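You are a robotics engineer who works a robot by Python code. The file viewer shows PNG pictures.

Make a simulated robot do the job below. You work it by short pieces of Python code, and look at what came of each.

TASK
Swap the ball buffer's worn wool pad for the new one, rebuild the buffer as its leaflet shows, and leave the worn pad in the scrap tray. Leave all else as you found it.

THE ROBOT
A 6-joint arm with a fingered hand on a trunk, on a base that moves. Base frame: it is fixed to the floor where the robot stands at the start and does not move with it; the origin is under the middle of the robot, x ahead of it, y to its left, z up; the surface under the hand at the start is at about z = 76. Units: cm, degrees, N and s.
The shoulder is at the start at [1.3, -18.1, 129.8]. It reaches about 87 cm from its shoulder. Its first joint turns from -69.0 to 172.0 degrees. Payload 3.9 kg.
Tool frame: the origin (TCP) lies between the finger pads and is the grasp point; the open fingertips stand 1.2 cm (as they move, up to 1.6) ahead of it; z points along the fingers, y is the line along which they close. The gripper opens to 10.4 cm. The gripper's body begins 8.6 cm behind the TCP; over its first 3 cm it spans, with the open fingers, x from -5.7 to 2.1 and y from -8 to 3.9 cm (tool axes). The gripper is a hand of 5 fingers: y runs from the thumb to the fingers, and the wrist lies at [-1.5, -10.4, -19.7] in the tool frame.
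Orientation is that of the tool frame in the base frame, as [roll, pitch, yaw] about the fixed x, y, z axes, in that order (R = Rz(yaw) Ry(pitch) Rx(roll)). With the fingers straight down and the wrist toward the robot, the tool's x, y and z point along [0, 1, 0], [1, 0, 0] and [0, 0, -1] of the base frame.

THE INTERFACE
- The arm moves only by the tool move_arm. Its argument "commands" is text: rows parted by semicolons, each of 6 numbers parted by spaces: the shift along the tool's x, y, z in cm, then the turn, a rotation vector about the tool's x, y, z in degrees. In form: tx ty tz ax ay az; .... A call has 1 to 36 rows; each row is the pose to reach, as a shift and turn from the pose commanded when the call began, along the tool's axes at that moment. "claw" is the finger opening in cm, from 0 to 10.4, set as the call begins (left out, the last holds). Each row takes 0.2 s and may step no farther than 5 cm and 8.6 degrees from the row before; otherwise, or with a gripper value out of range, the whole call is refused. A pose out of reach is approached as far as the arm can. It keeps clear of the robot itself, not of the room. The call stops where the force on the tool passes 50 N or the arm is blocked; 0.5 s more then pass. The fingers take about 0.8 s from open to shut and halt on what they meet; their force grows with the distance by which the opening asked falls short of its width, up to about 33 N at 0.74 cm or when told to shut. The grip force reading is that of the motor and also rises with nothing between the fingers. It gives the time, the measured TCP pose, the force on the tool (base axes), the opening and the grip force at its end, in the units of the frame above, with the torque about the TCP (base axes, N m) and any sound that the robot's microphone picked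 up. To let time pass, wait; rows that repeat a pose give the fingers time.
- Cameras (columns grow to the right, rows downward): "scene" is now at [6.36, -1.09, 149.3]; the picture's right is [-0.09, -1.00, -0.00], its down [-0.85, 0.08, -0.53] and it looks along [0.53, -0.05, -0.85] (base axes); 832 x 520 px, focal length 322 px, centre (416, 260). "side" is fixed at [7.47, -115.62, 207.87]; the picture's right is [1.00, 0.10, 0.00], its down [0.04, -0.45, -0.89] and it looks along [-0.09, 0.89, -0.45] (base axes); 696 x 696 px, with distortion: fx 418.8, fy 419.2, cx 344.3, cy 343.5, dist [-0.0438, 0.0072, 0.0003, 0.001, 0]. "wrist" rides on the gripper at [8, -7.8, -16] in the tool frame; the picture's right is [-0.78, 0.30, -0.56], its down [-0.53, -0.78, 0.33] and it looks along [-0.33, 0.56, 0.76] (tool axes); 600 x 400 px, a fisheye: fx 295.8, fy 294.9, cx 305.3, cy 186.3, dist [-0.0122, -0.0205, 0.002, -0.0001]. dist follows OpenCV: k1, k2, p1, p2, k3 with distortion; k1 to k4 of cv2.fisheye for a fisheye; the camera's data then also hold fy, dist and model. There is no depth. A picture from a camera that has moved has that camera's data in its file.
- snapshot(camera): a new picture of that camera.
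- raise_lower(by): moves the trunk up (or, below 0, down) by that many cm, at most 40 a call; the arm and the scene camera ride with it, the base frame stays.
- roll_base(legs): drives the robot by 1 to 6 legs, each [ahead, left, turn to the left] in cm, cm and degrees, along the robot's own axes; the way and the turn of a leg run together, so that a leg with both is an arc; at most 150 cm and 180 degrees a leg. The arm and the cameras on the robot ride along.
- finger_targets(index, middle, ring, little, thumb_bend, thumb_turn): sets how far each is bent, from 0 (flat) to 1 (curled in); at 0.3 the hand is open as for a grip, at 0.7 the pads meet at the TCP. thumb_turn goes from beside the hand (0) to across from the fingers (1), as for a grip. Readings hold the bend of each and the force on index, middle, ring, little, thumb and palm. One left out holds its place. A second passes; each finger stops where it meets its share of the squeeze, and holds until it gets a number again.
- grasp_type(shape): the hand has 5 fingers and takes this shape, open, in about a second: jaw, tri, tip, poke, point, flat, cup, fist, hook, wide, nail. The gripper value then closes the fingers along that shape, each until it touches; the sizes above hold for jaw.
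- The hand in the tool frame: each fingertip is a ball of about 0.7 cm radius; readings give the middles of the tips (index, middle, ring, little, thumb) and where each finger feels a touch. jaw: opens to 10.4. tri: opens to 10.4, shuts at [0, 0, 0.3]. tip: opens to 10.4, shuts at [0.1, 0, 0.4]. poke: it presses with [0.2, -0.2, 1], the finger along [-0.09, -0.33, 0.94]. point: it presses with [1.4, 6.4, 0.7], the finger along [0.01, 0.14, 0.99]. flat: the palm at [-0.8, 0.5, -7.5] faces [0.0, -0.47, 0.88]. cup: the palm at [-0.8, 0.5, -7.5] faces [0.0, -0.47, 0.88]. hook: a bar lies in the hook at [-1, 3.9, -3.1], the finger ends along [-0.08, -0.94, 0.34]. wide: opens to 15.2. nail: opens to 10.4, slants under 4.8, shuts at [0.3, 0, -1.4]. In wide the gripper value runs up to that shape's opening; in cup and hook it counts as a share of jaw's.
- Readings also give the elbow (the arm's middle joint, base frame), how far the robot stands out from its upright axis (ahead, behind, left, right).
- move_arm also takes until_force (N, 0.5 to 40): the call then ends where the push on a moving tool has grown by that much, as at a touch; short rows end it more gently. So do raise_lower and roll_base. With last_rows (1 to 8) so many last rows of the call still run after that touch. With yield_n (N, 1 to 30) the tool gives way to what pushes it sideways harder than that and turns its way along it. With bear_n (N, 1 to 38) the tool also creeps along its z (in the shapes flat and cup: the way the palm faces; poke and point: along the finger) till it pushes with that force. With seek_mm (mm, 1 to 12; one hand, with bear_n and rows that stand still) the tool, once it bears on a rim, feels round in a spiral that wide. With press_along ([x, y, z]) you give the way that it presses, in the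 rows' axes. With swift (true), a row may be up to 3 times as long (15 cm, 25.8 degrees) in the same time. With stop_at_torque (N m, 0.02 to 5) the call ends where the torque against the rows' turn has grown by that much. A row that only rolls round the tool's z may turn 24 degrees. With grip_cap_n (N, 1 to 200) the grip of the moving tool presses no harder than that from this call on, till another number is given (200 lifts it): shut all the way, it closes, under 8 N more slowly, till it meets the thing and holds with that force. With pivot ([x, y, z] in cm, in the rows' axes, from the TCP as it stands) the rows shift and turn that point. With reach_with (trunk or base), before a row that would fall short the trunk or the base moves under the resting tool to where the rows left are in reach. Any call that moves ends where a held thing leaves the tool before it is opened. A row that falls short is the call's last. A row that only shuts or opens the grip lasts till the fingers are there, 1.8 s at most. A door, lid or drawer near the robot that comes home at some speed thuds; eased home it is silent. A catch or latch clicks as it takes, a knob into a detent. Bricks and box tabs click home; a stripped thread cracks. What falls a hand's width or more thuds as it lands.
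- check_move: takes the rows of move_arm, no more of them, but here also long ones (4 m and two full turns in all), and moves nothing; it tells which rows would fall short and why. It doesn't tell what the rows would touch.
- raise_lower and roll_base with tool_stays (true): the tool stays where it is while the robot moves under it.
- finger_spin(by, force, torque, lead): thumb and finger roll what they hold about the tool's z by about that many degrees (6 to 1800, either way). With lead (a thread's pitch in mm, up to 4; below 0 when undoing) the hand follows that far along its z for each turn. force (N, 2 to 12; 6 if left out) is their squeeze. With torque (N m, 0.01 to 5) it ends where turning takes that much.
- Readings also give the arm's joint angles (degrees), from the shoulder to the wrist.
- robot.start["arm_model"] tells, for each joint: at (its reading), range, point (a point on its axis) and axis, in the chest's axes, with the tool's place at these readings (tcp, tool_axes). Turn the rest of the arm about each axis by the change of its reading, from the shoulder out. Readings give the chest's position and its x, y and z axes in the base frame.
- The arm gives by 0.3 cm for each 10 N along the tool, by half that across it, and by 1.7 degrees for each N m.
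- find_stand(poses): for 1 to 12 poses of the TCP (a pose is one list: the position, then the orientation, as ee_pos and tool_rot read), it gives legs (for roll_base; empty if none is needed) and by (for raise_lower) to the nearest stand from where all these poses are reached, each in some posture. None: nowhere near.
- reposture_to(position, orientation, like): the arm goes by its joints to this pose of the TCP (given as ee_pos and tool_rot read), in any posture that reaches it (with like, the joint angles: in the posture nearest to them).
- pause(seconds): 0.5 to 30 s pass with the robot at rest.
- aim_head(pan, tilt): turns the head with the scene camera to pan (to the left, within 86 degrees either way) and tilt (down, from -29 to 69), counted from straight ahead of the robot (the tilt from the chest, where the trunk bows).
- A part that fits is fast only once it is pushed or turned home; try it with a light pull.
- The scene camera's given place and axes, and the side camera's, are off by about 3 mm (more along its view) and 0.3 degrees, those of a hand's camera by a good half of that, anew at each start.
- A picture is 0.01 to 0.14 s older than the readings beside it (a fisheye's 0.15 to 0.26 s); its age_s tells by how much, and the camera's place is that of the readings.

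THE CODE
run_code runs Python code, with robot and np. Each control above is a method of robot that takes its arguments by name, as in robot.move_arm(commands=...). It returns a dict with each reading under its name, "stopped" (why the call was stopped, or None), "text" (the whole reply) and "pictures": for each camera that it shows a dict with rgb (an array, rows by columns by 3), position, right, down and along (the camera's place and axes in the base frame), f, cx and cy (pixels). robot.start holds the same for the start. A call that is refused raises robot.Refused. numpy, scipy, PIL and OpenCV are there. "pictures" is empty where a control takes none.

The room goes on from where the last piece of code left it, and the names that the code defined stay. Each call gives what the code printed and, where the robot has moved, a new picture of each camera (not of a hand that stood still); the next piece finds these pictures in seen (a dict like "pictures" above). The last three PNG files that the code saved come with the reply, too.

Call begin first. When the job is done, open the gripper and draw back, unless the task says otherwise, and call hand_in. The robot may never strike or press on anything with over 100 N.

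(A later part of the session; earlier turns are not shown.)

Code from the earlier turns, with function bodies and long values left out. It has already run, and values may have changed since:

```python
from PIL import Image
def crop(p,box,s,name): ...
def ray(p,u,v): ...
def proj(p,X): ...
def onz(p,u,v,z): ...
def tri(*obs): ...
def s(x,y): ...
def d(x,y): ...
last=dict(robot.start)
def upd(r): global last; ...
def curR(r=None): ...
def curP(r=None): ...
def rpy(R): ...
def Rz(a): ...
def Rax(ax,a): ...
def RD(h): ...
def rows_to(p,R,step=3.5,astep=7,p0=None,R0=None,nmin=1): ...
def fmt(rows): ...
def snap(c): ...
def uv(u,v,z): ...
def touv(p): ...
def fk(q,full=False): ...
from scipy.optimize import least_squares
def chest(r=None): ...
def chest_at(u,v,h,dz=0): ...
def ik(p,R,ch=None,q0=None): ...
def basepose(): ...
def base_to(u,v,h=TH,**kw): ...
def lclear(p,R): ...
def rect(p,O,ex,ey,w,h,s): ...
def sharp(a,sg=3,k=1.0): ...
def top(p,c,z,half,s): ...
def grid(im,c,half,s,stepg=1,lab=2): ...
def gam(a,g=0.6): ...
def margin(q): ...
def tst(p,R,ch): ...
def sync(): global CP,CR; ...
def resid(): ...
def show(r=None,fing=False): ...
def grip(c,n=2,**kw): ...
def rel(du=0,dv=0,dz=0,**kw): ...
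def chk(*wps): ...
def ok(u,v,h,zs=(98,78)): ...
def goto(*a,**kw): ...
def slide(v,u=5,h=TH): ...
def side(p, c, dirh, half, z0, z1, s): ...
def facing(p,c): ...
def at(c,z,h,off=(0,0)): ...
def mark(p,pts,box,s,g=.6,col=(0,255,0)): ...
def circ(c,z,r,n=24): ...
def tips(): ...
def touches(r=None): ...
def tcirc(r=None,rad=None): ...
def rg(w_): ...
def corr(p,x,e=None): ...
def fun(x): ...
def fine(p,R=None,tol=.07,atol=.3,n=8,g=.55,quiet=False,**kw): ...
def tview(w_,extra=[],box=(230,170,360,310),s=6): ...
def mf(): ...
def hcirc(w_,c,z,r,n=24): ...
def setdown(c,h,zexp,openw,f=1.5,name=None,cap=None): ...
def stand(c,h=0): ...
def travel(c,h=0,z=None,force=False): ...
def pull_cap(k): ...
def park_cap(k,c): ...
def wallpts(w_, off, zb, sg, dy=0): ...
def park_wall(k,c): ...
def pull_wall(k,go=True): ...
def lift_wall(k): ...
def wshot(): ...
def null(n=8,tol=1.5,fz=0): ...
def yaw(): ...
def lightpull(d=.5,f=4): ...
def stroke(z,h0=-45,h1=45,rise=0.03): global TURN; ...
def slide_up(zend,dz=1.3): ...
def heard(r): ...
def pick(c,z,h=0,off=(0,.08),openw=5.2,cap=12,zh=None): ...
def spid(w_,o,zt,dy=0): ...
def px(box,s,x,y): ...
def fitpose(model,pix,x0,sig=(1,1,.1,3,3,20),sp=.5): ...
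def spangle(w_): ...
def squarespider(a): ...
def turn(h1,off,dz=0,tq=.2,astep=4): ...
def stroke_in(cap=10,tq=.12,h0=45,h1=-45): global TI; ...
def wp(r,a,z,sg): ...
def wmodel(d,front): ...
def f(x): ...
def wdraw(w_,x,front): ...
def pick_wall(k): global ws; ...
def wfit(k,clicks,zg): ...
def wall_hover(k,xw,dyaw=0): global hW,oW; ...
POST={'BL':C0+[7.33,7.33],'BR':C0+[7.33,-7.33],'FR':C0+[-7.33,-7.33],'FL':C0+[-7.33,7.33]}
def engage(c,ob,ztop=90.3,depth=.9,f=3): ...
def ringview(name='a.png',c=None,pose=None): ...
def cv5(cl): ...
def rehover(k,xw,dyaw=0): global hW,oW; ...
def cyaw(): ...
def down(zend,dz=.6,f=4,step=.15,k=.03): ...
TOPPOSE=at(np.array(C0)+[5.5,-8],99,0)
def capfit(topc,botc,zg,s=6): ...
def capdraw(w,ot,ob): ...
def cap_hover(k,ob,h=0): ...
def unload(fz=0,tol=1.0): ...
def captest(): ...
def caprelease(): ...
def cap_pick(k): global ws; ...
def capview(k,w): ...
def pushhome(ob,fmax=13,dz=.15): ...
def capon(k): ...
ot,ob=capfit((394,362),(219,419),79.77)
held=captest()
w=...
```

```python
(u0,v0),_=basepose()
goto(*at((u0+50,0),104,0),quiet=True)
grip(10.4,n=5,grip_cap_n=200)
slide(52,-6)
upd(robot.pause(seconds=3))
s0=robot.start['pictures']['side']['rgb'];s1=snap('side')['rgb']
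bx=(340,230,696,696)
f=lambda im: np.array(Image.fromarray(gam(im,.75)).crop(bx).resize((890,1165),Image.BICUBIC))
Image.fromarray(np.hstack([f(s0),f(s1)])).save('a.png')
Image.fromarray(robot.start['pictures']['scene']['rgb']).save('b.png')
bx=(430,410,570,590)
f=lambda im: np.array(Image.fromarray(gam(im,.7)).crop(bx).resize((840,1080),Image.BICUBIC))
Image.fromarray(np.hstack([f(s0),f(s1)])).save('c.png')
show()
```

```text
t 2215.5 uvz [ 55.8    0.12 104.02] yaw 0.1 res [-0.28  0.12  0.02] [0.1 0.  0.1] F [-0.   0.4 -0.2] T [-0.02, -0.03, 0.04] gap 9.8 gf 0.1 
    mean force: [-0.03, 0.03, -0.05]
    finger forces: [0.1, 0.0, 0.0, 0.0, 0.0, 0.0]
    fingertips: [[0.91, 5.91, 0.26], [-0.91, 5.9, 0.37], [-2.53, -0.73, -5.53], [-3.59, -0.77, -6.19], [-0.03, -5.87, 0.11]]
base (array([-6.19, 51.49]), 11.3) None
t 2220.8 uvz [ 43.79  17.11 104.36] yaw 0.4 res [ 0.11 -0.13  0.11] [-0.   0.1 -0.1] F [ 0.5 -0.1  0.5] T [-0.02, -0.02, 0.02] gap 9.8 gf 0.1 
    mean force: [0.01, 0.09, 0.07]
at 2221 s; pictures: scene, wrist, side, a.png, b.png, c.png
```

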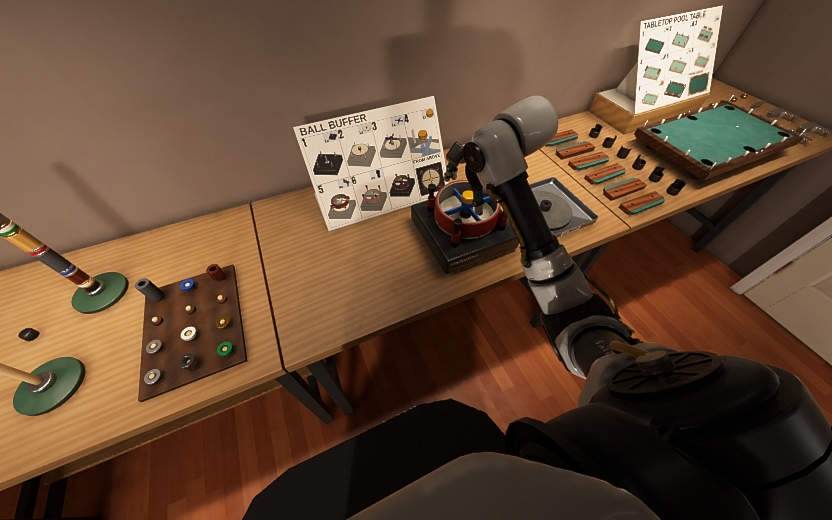

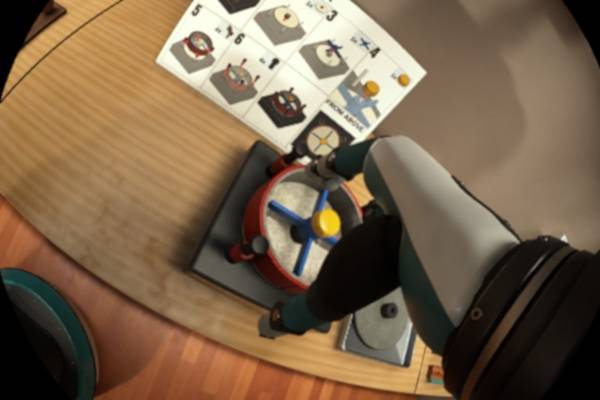

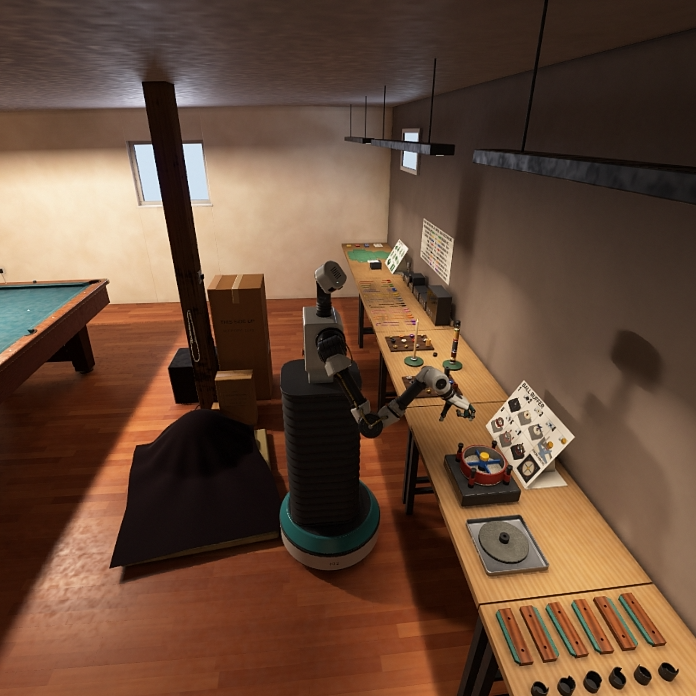

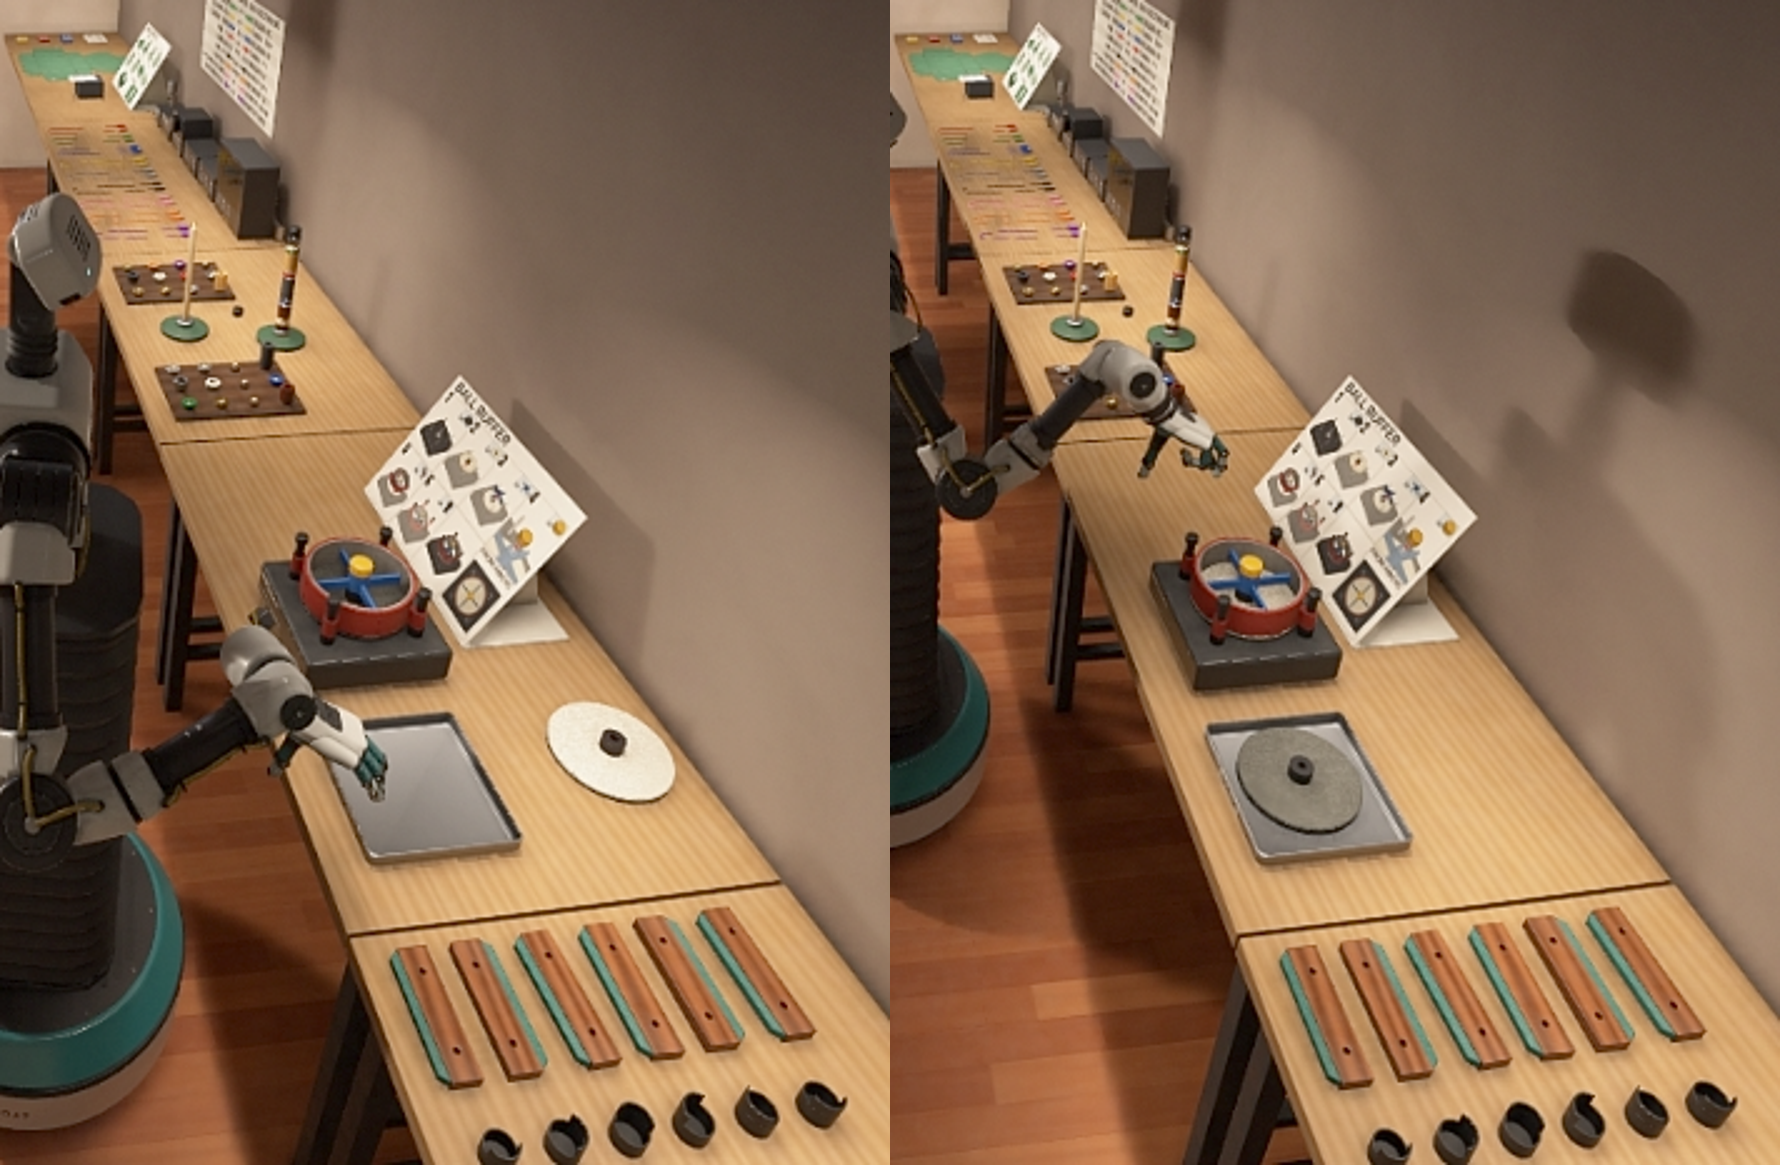

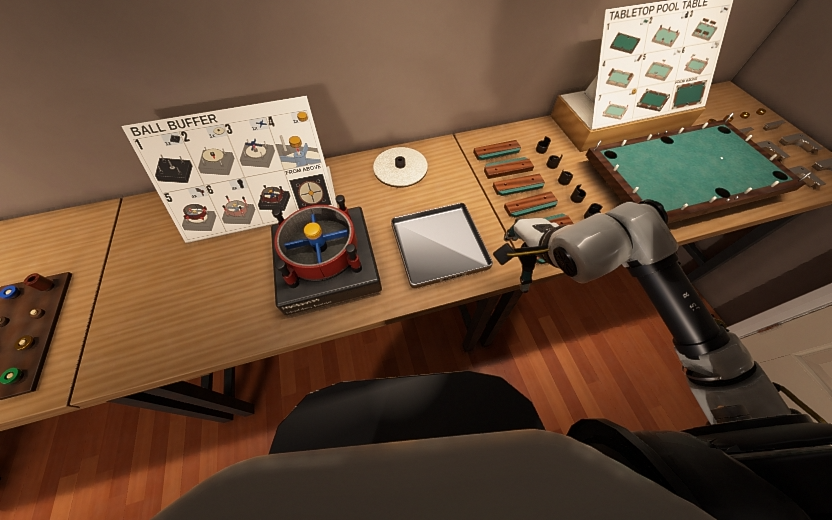

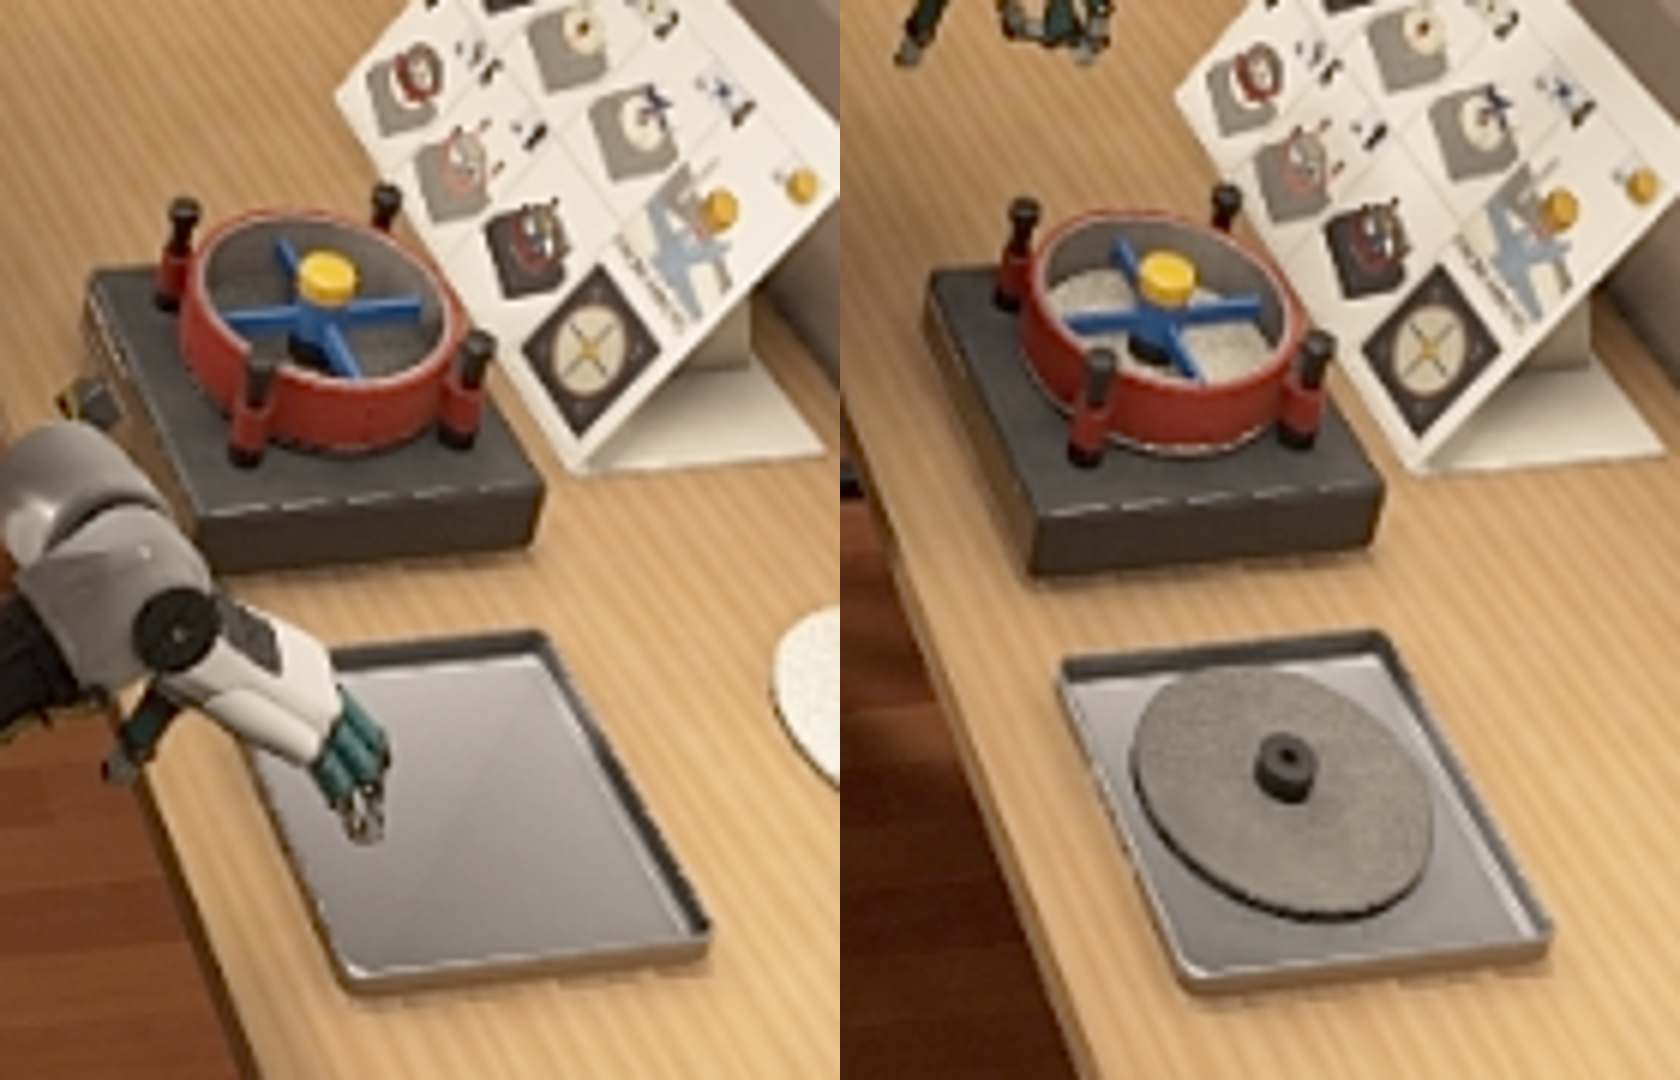

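```python
sd=snap('side')
def floor(pix):
    r=least_squares(lambda x:(proj(sd,np.array([[x[0],x[1],0]]))-np.array(pix)).ravel(),[-40,50]);return touv(np.r_[r.x,0])
for q in [(280,541),(276,490),(269,445)]: print(q,floor(q))
print(basepose());print([l for l in last['text'].split('\n') if 'stand' in l or 'ahead' in l])
bx=(100,380,400,600)
f=lambda im: np.array(Image.fromarray(gam(im,.55)).crop(bx).resize((900,660),Image.BICUBIC))
Image.fromarray(np.hstack([f(s0),f(sd['rgb'])])).save('a.png')
print(last['text'])
```

```text
(280, 541) [-35.83  48.77   0.  ]
(276, 490) [-39.77  87.91   0.  ]
(269, 445) [-46.94 133.01   0.  ]
(array([-6.19, 51.49]), 11.3)
['stands out: [57.6, 29.3, 28.4, 42.2]']
t: 2220.8
ee_pos: [39.68, 25.22, 104.36]
tool_rot: [-179.9, -0.1, 101.5]
ft_force: [0.5, 0.0, 0.5]
mean force: [0.01, 0.09, 0.07]
ft_torque: [-0.02, -0.02, 0.02]
finger_gap: 9.8
finger_force: 0.1
shape: tri
bend: [0.3, 0.3, 0.95, 0.96, 0.34, 0.97]
finger forces: [0.0, 0.0, 0.1, 0.0, 0.0, 0.0]
fingertips: [[0.91, 5.91, 0.26], [-0.91, 5.9, 0.37], [-2.53, -0.73, -5.53], [-3.59, -0.77, -6.19], [-0.03, -5.87, 0.11]]
joint angles: [23.2, 30.4, 0.0, 114.1, 29.5, -96.7, 12.0]
elbow: [5.72, 18.4, 104.46]
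trunk travel left (down, up): [-40.0, 5.7]
robot x, y, heading: [-15.99, 49.33, 11.3]
stands out: [57.6, 29.3, 28.4, 42.2]
chest position: [-18.78, 48.73, 129.64]
chest axes: [[0.9797, 0.2003, -0.0105], [-0.2003, 0.9797, 0.0031], [0.0109, -0.0009, 0.9999]]
head pan, tilt: [-25.0, 51.9]
at 2221 s; pictures: a.png
```

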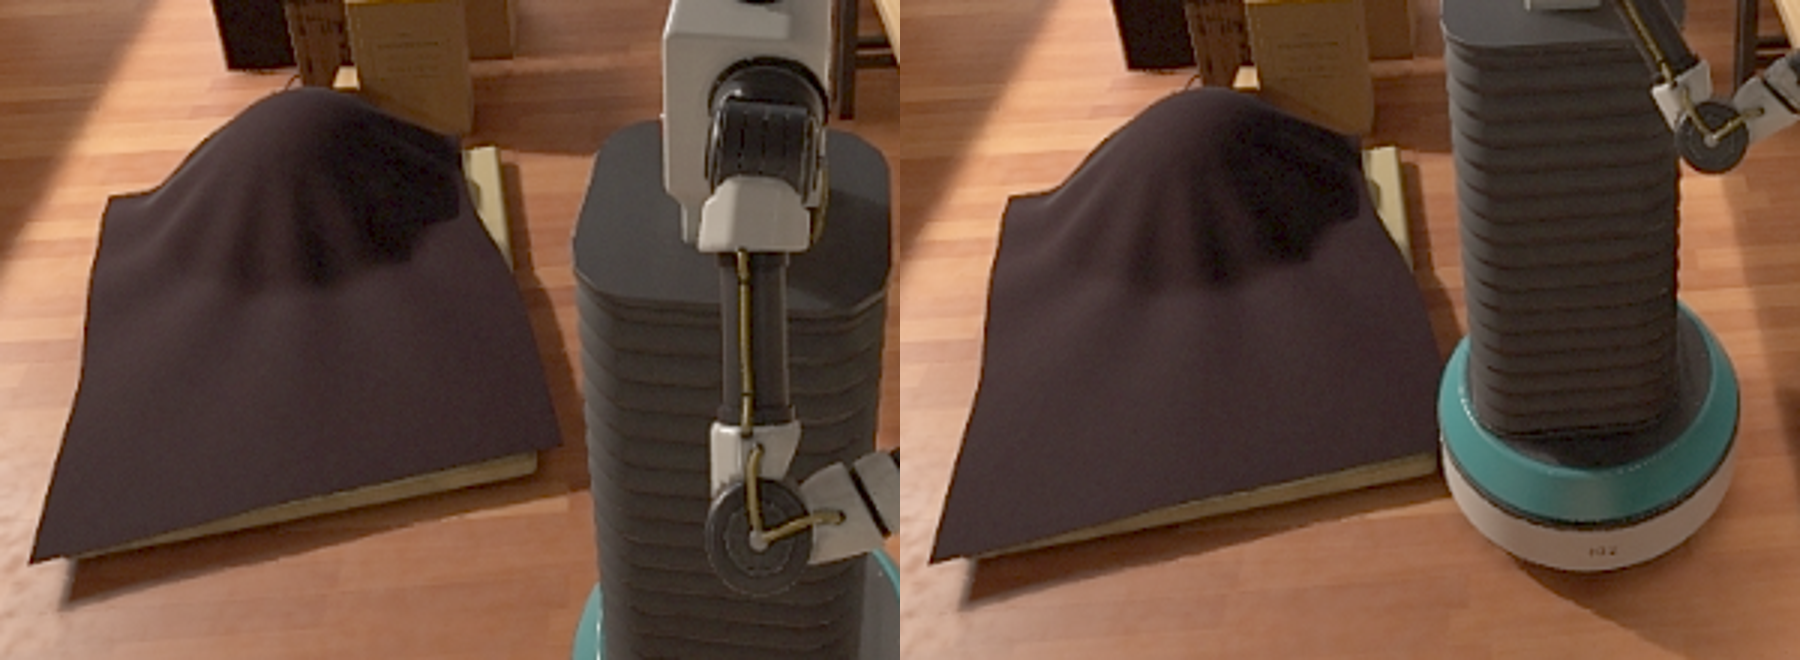

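```python
slide(52,1)
upd(robot.pause(seconds=2))
sd=snap('side')
bx=(100,380,400,600)
Image.fromarray(np.hstack([f(s0),f(sd['rgb'])])).save('a.png')
bx=(240,480,320,570)
g=lambda im: np.array(Image.fromarray(gam(im,.55)).crop(bx).resize((720,810),Image.BICUBIC))
Image.fromarray(np.hstack([g(s0),g(sd['rgb'])])).save('b.png')
show()
```

```text
base (array([ 0.51, 52.25]), 11.4) None
t 2224.7 uvz [ 50.91  17.85 104.17] yaw 0.5 res [ 0.04  0.   -0.04] [-0.   0.1  0. ] F [ 0.3 -0.1  0.3] T [-0.02, -0.01, -0.01] gap 9.8 gf 0.1 
    mean force: [0.0, -0.24, -0.02]
at 2225 s; pictures: scene, wrist, side, a.png, b.png
```

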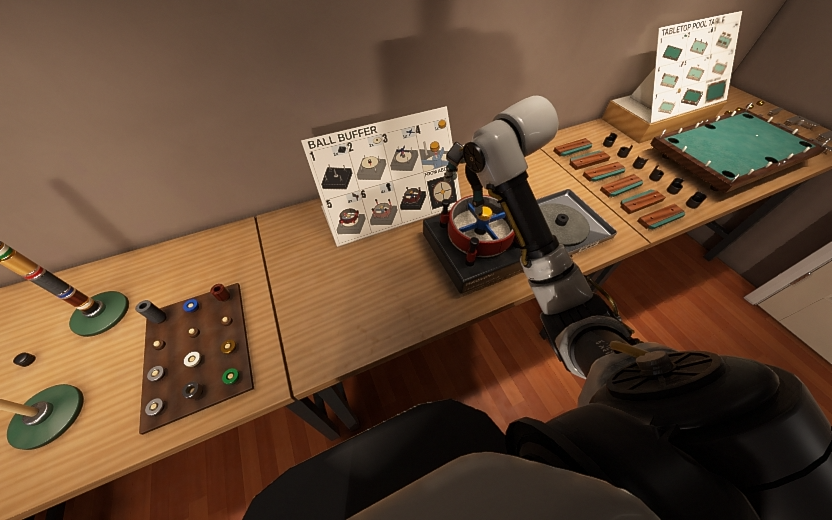

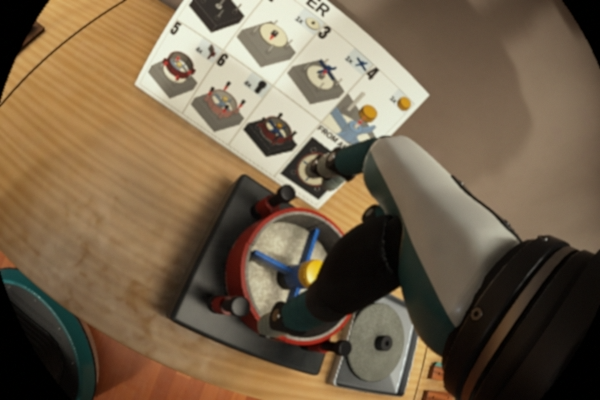

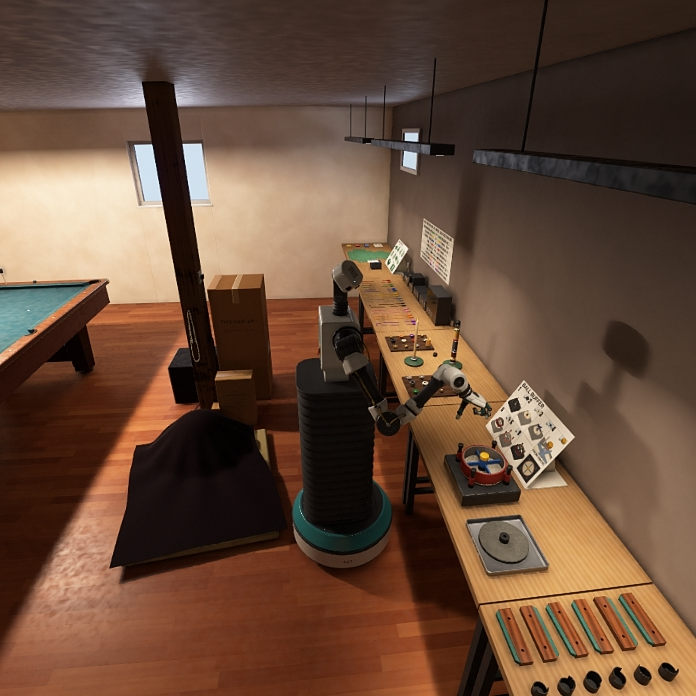

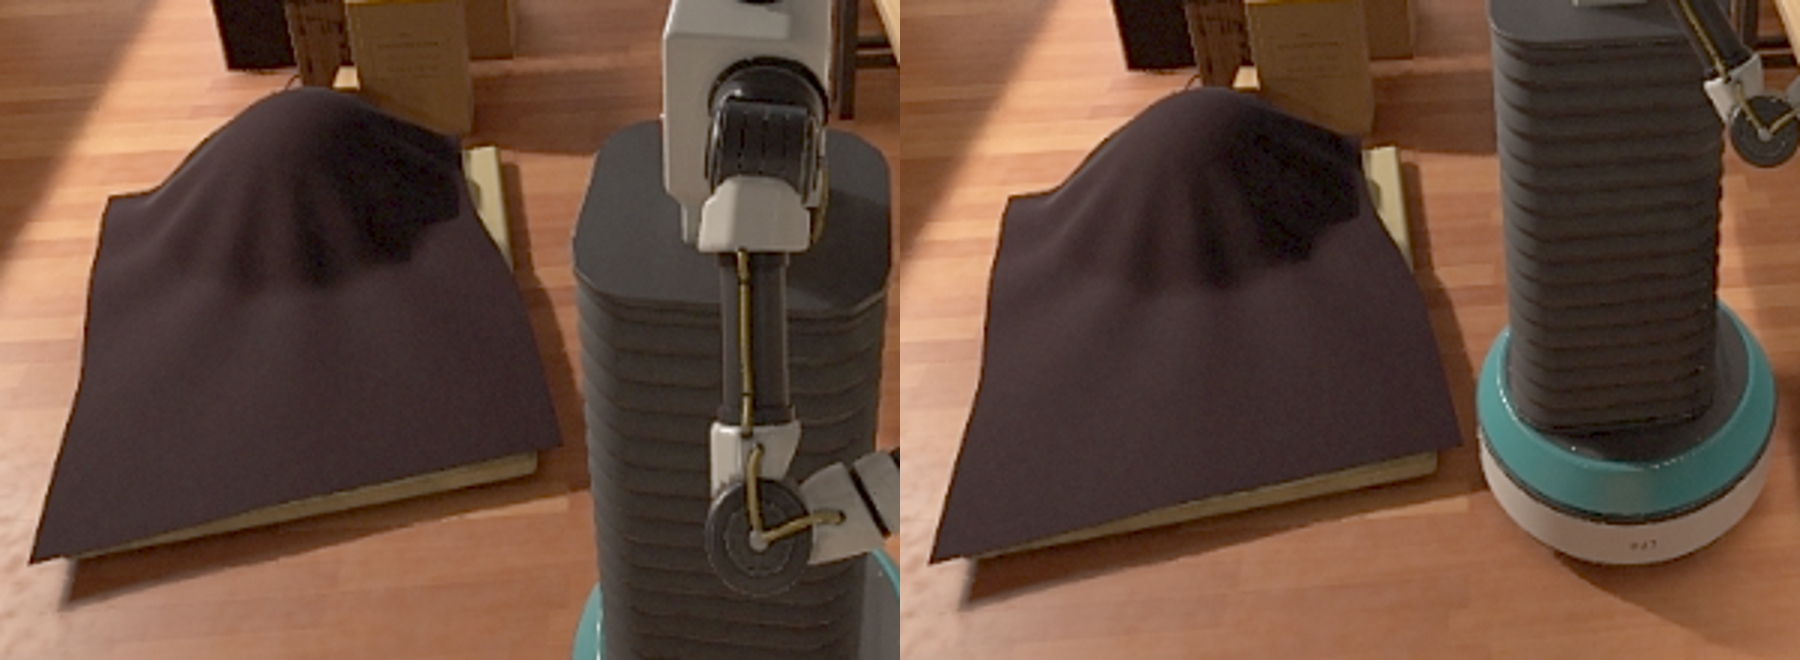

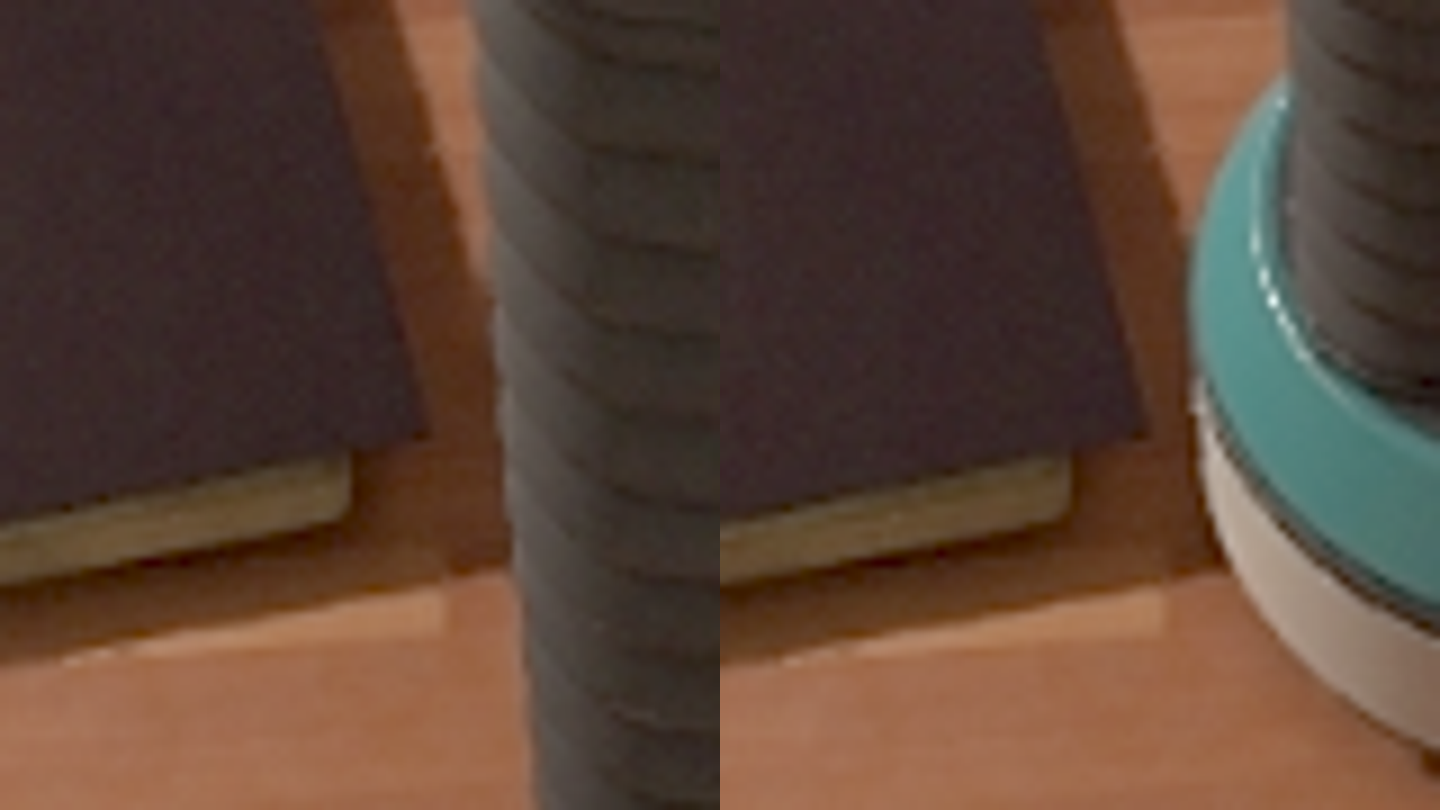

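```python
slide(72,3)
upd(robot.pause(seconds=2))
sc=snap('scene')
Image.fromarray(gam(sc['rgb'],.75)).crop((340,70,700,300)).resize((1440,920),Image.BICUBIC).save('a.png')
show()
```

```text
base (array([ 2.76, 72.37]), 11.4) None
t 2228.8 uvz [ 53.28  37.65 104.24] yaw 0.4 res [-0.02 -0.15 -0.04] [0.1 0.1 0. ] F [-0.4 -0.2  0.4] T [-0.01, 0.0, -0.01] gap 9.8 gf 0.0 
    mean force: [-0.12, -0.04, -0.05]
at 2229 s; pictures: scene, wrist, side, a.png
```

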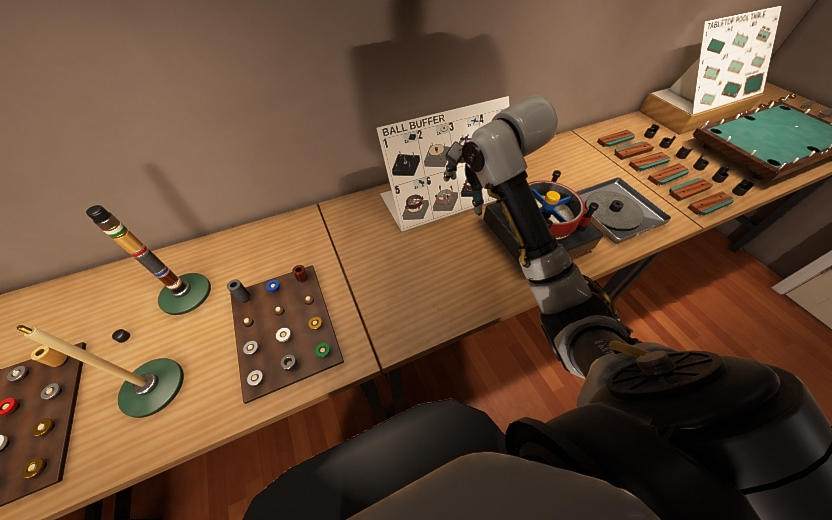

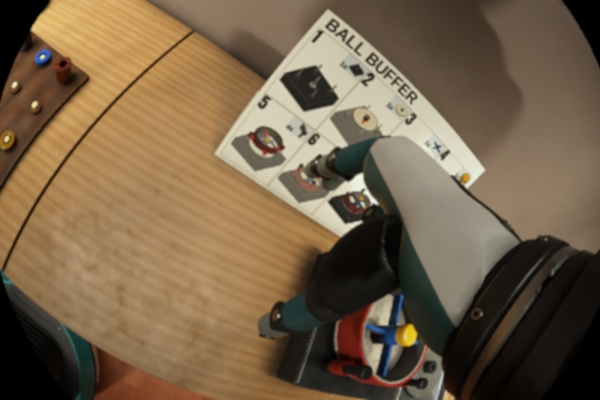

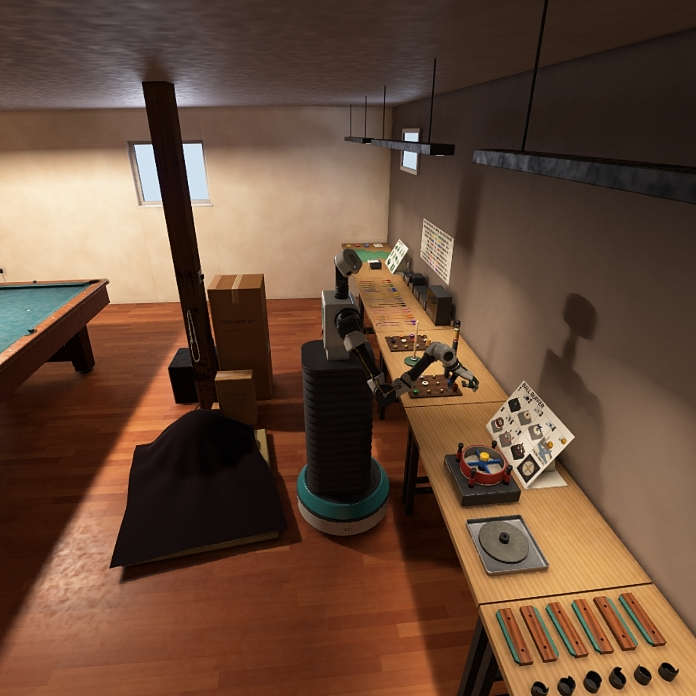

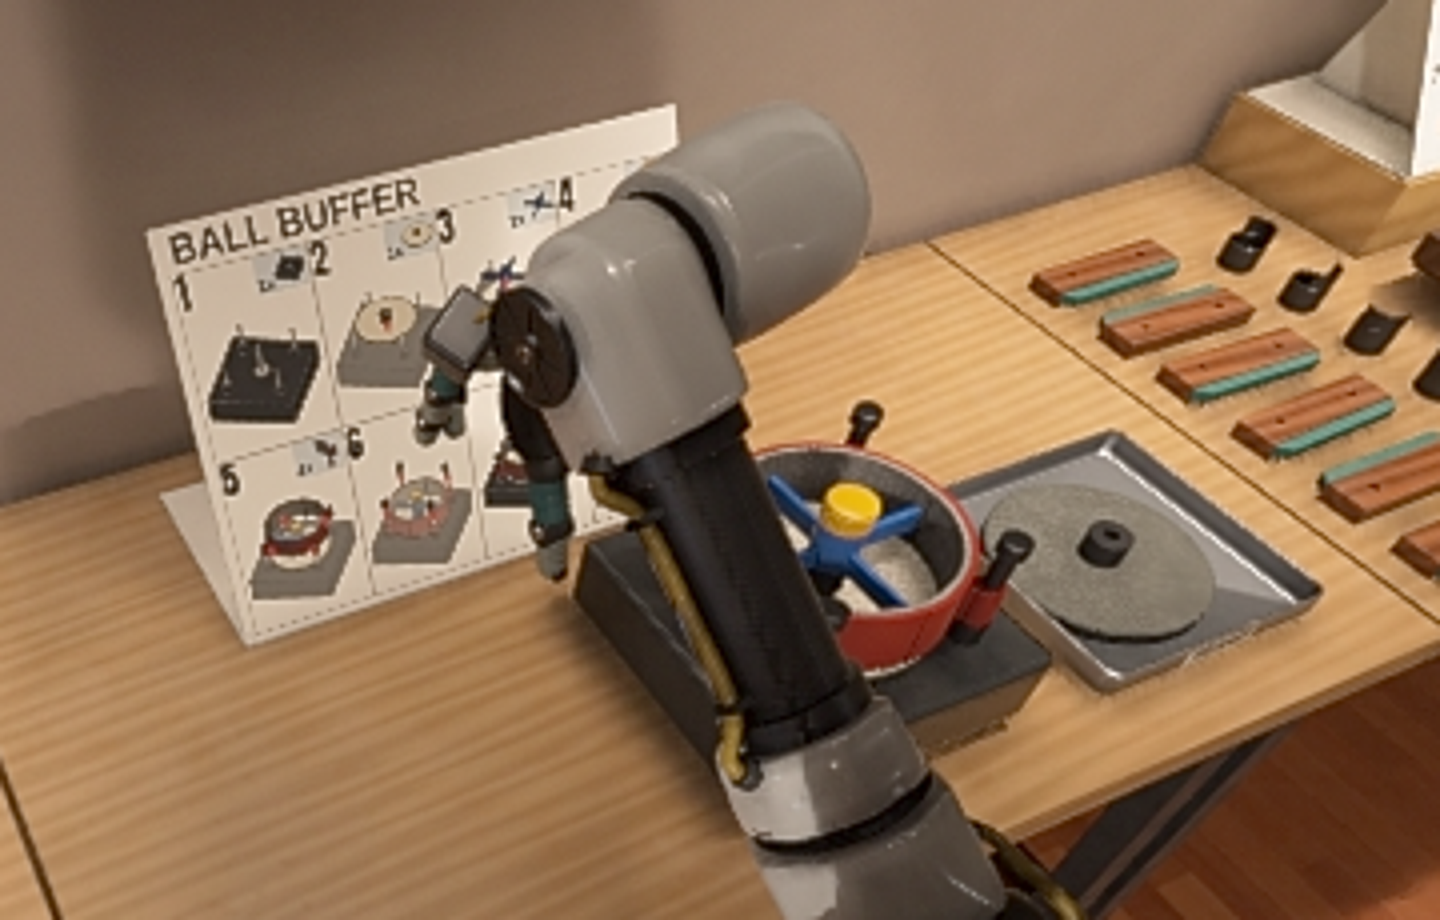

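Request:
hand_in()

```text
Handed in.
```

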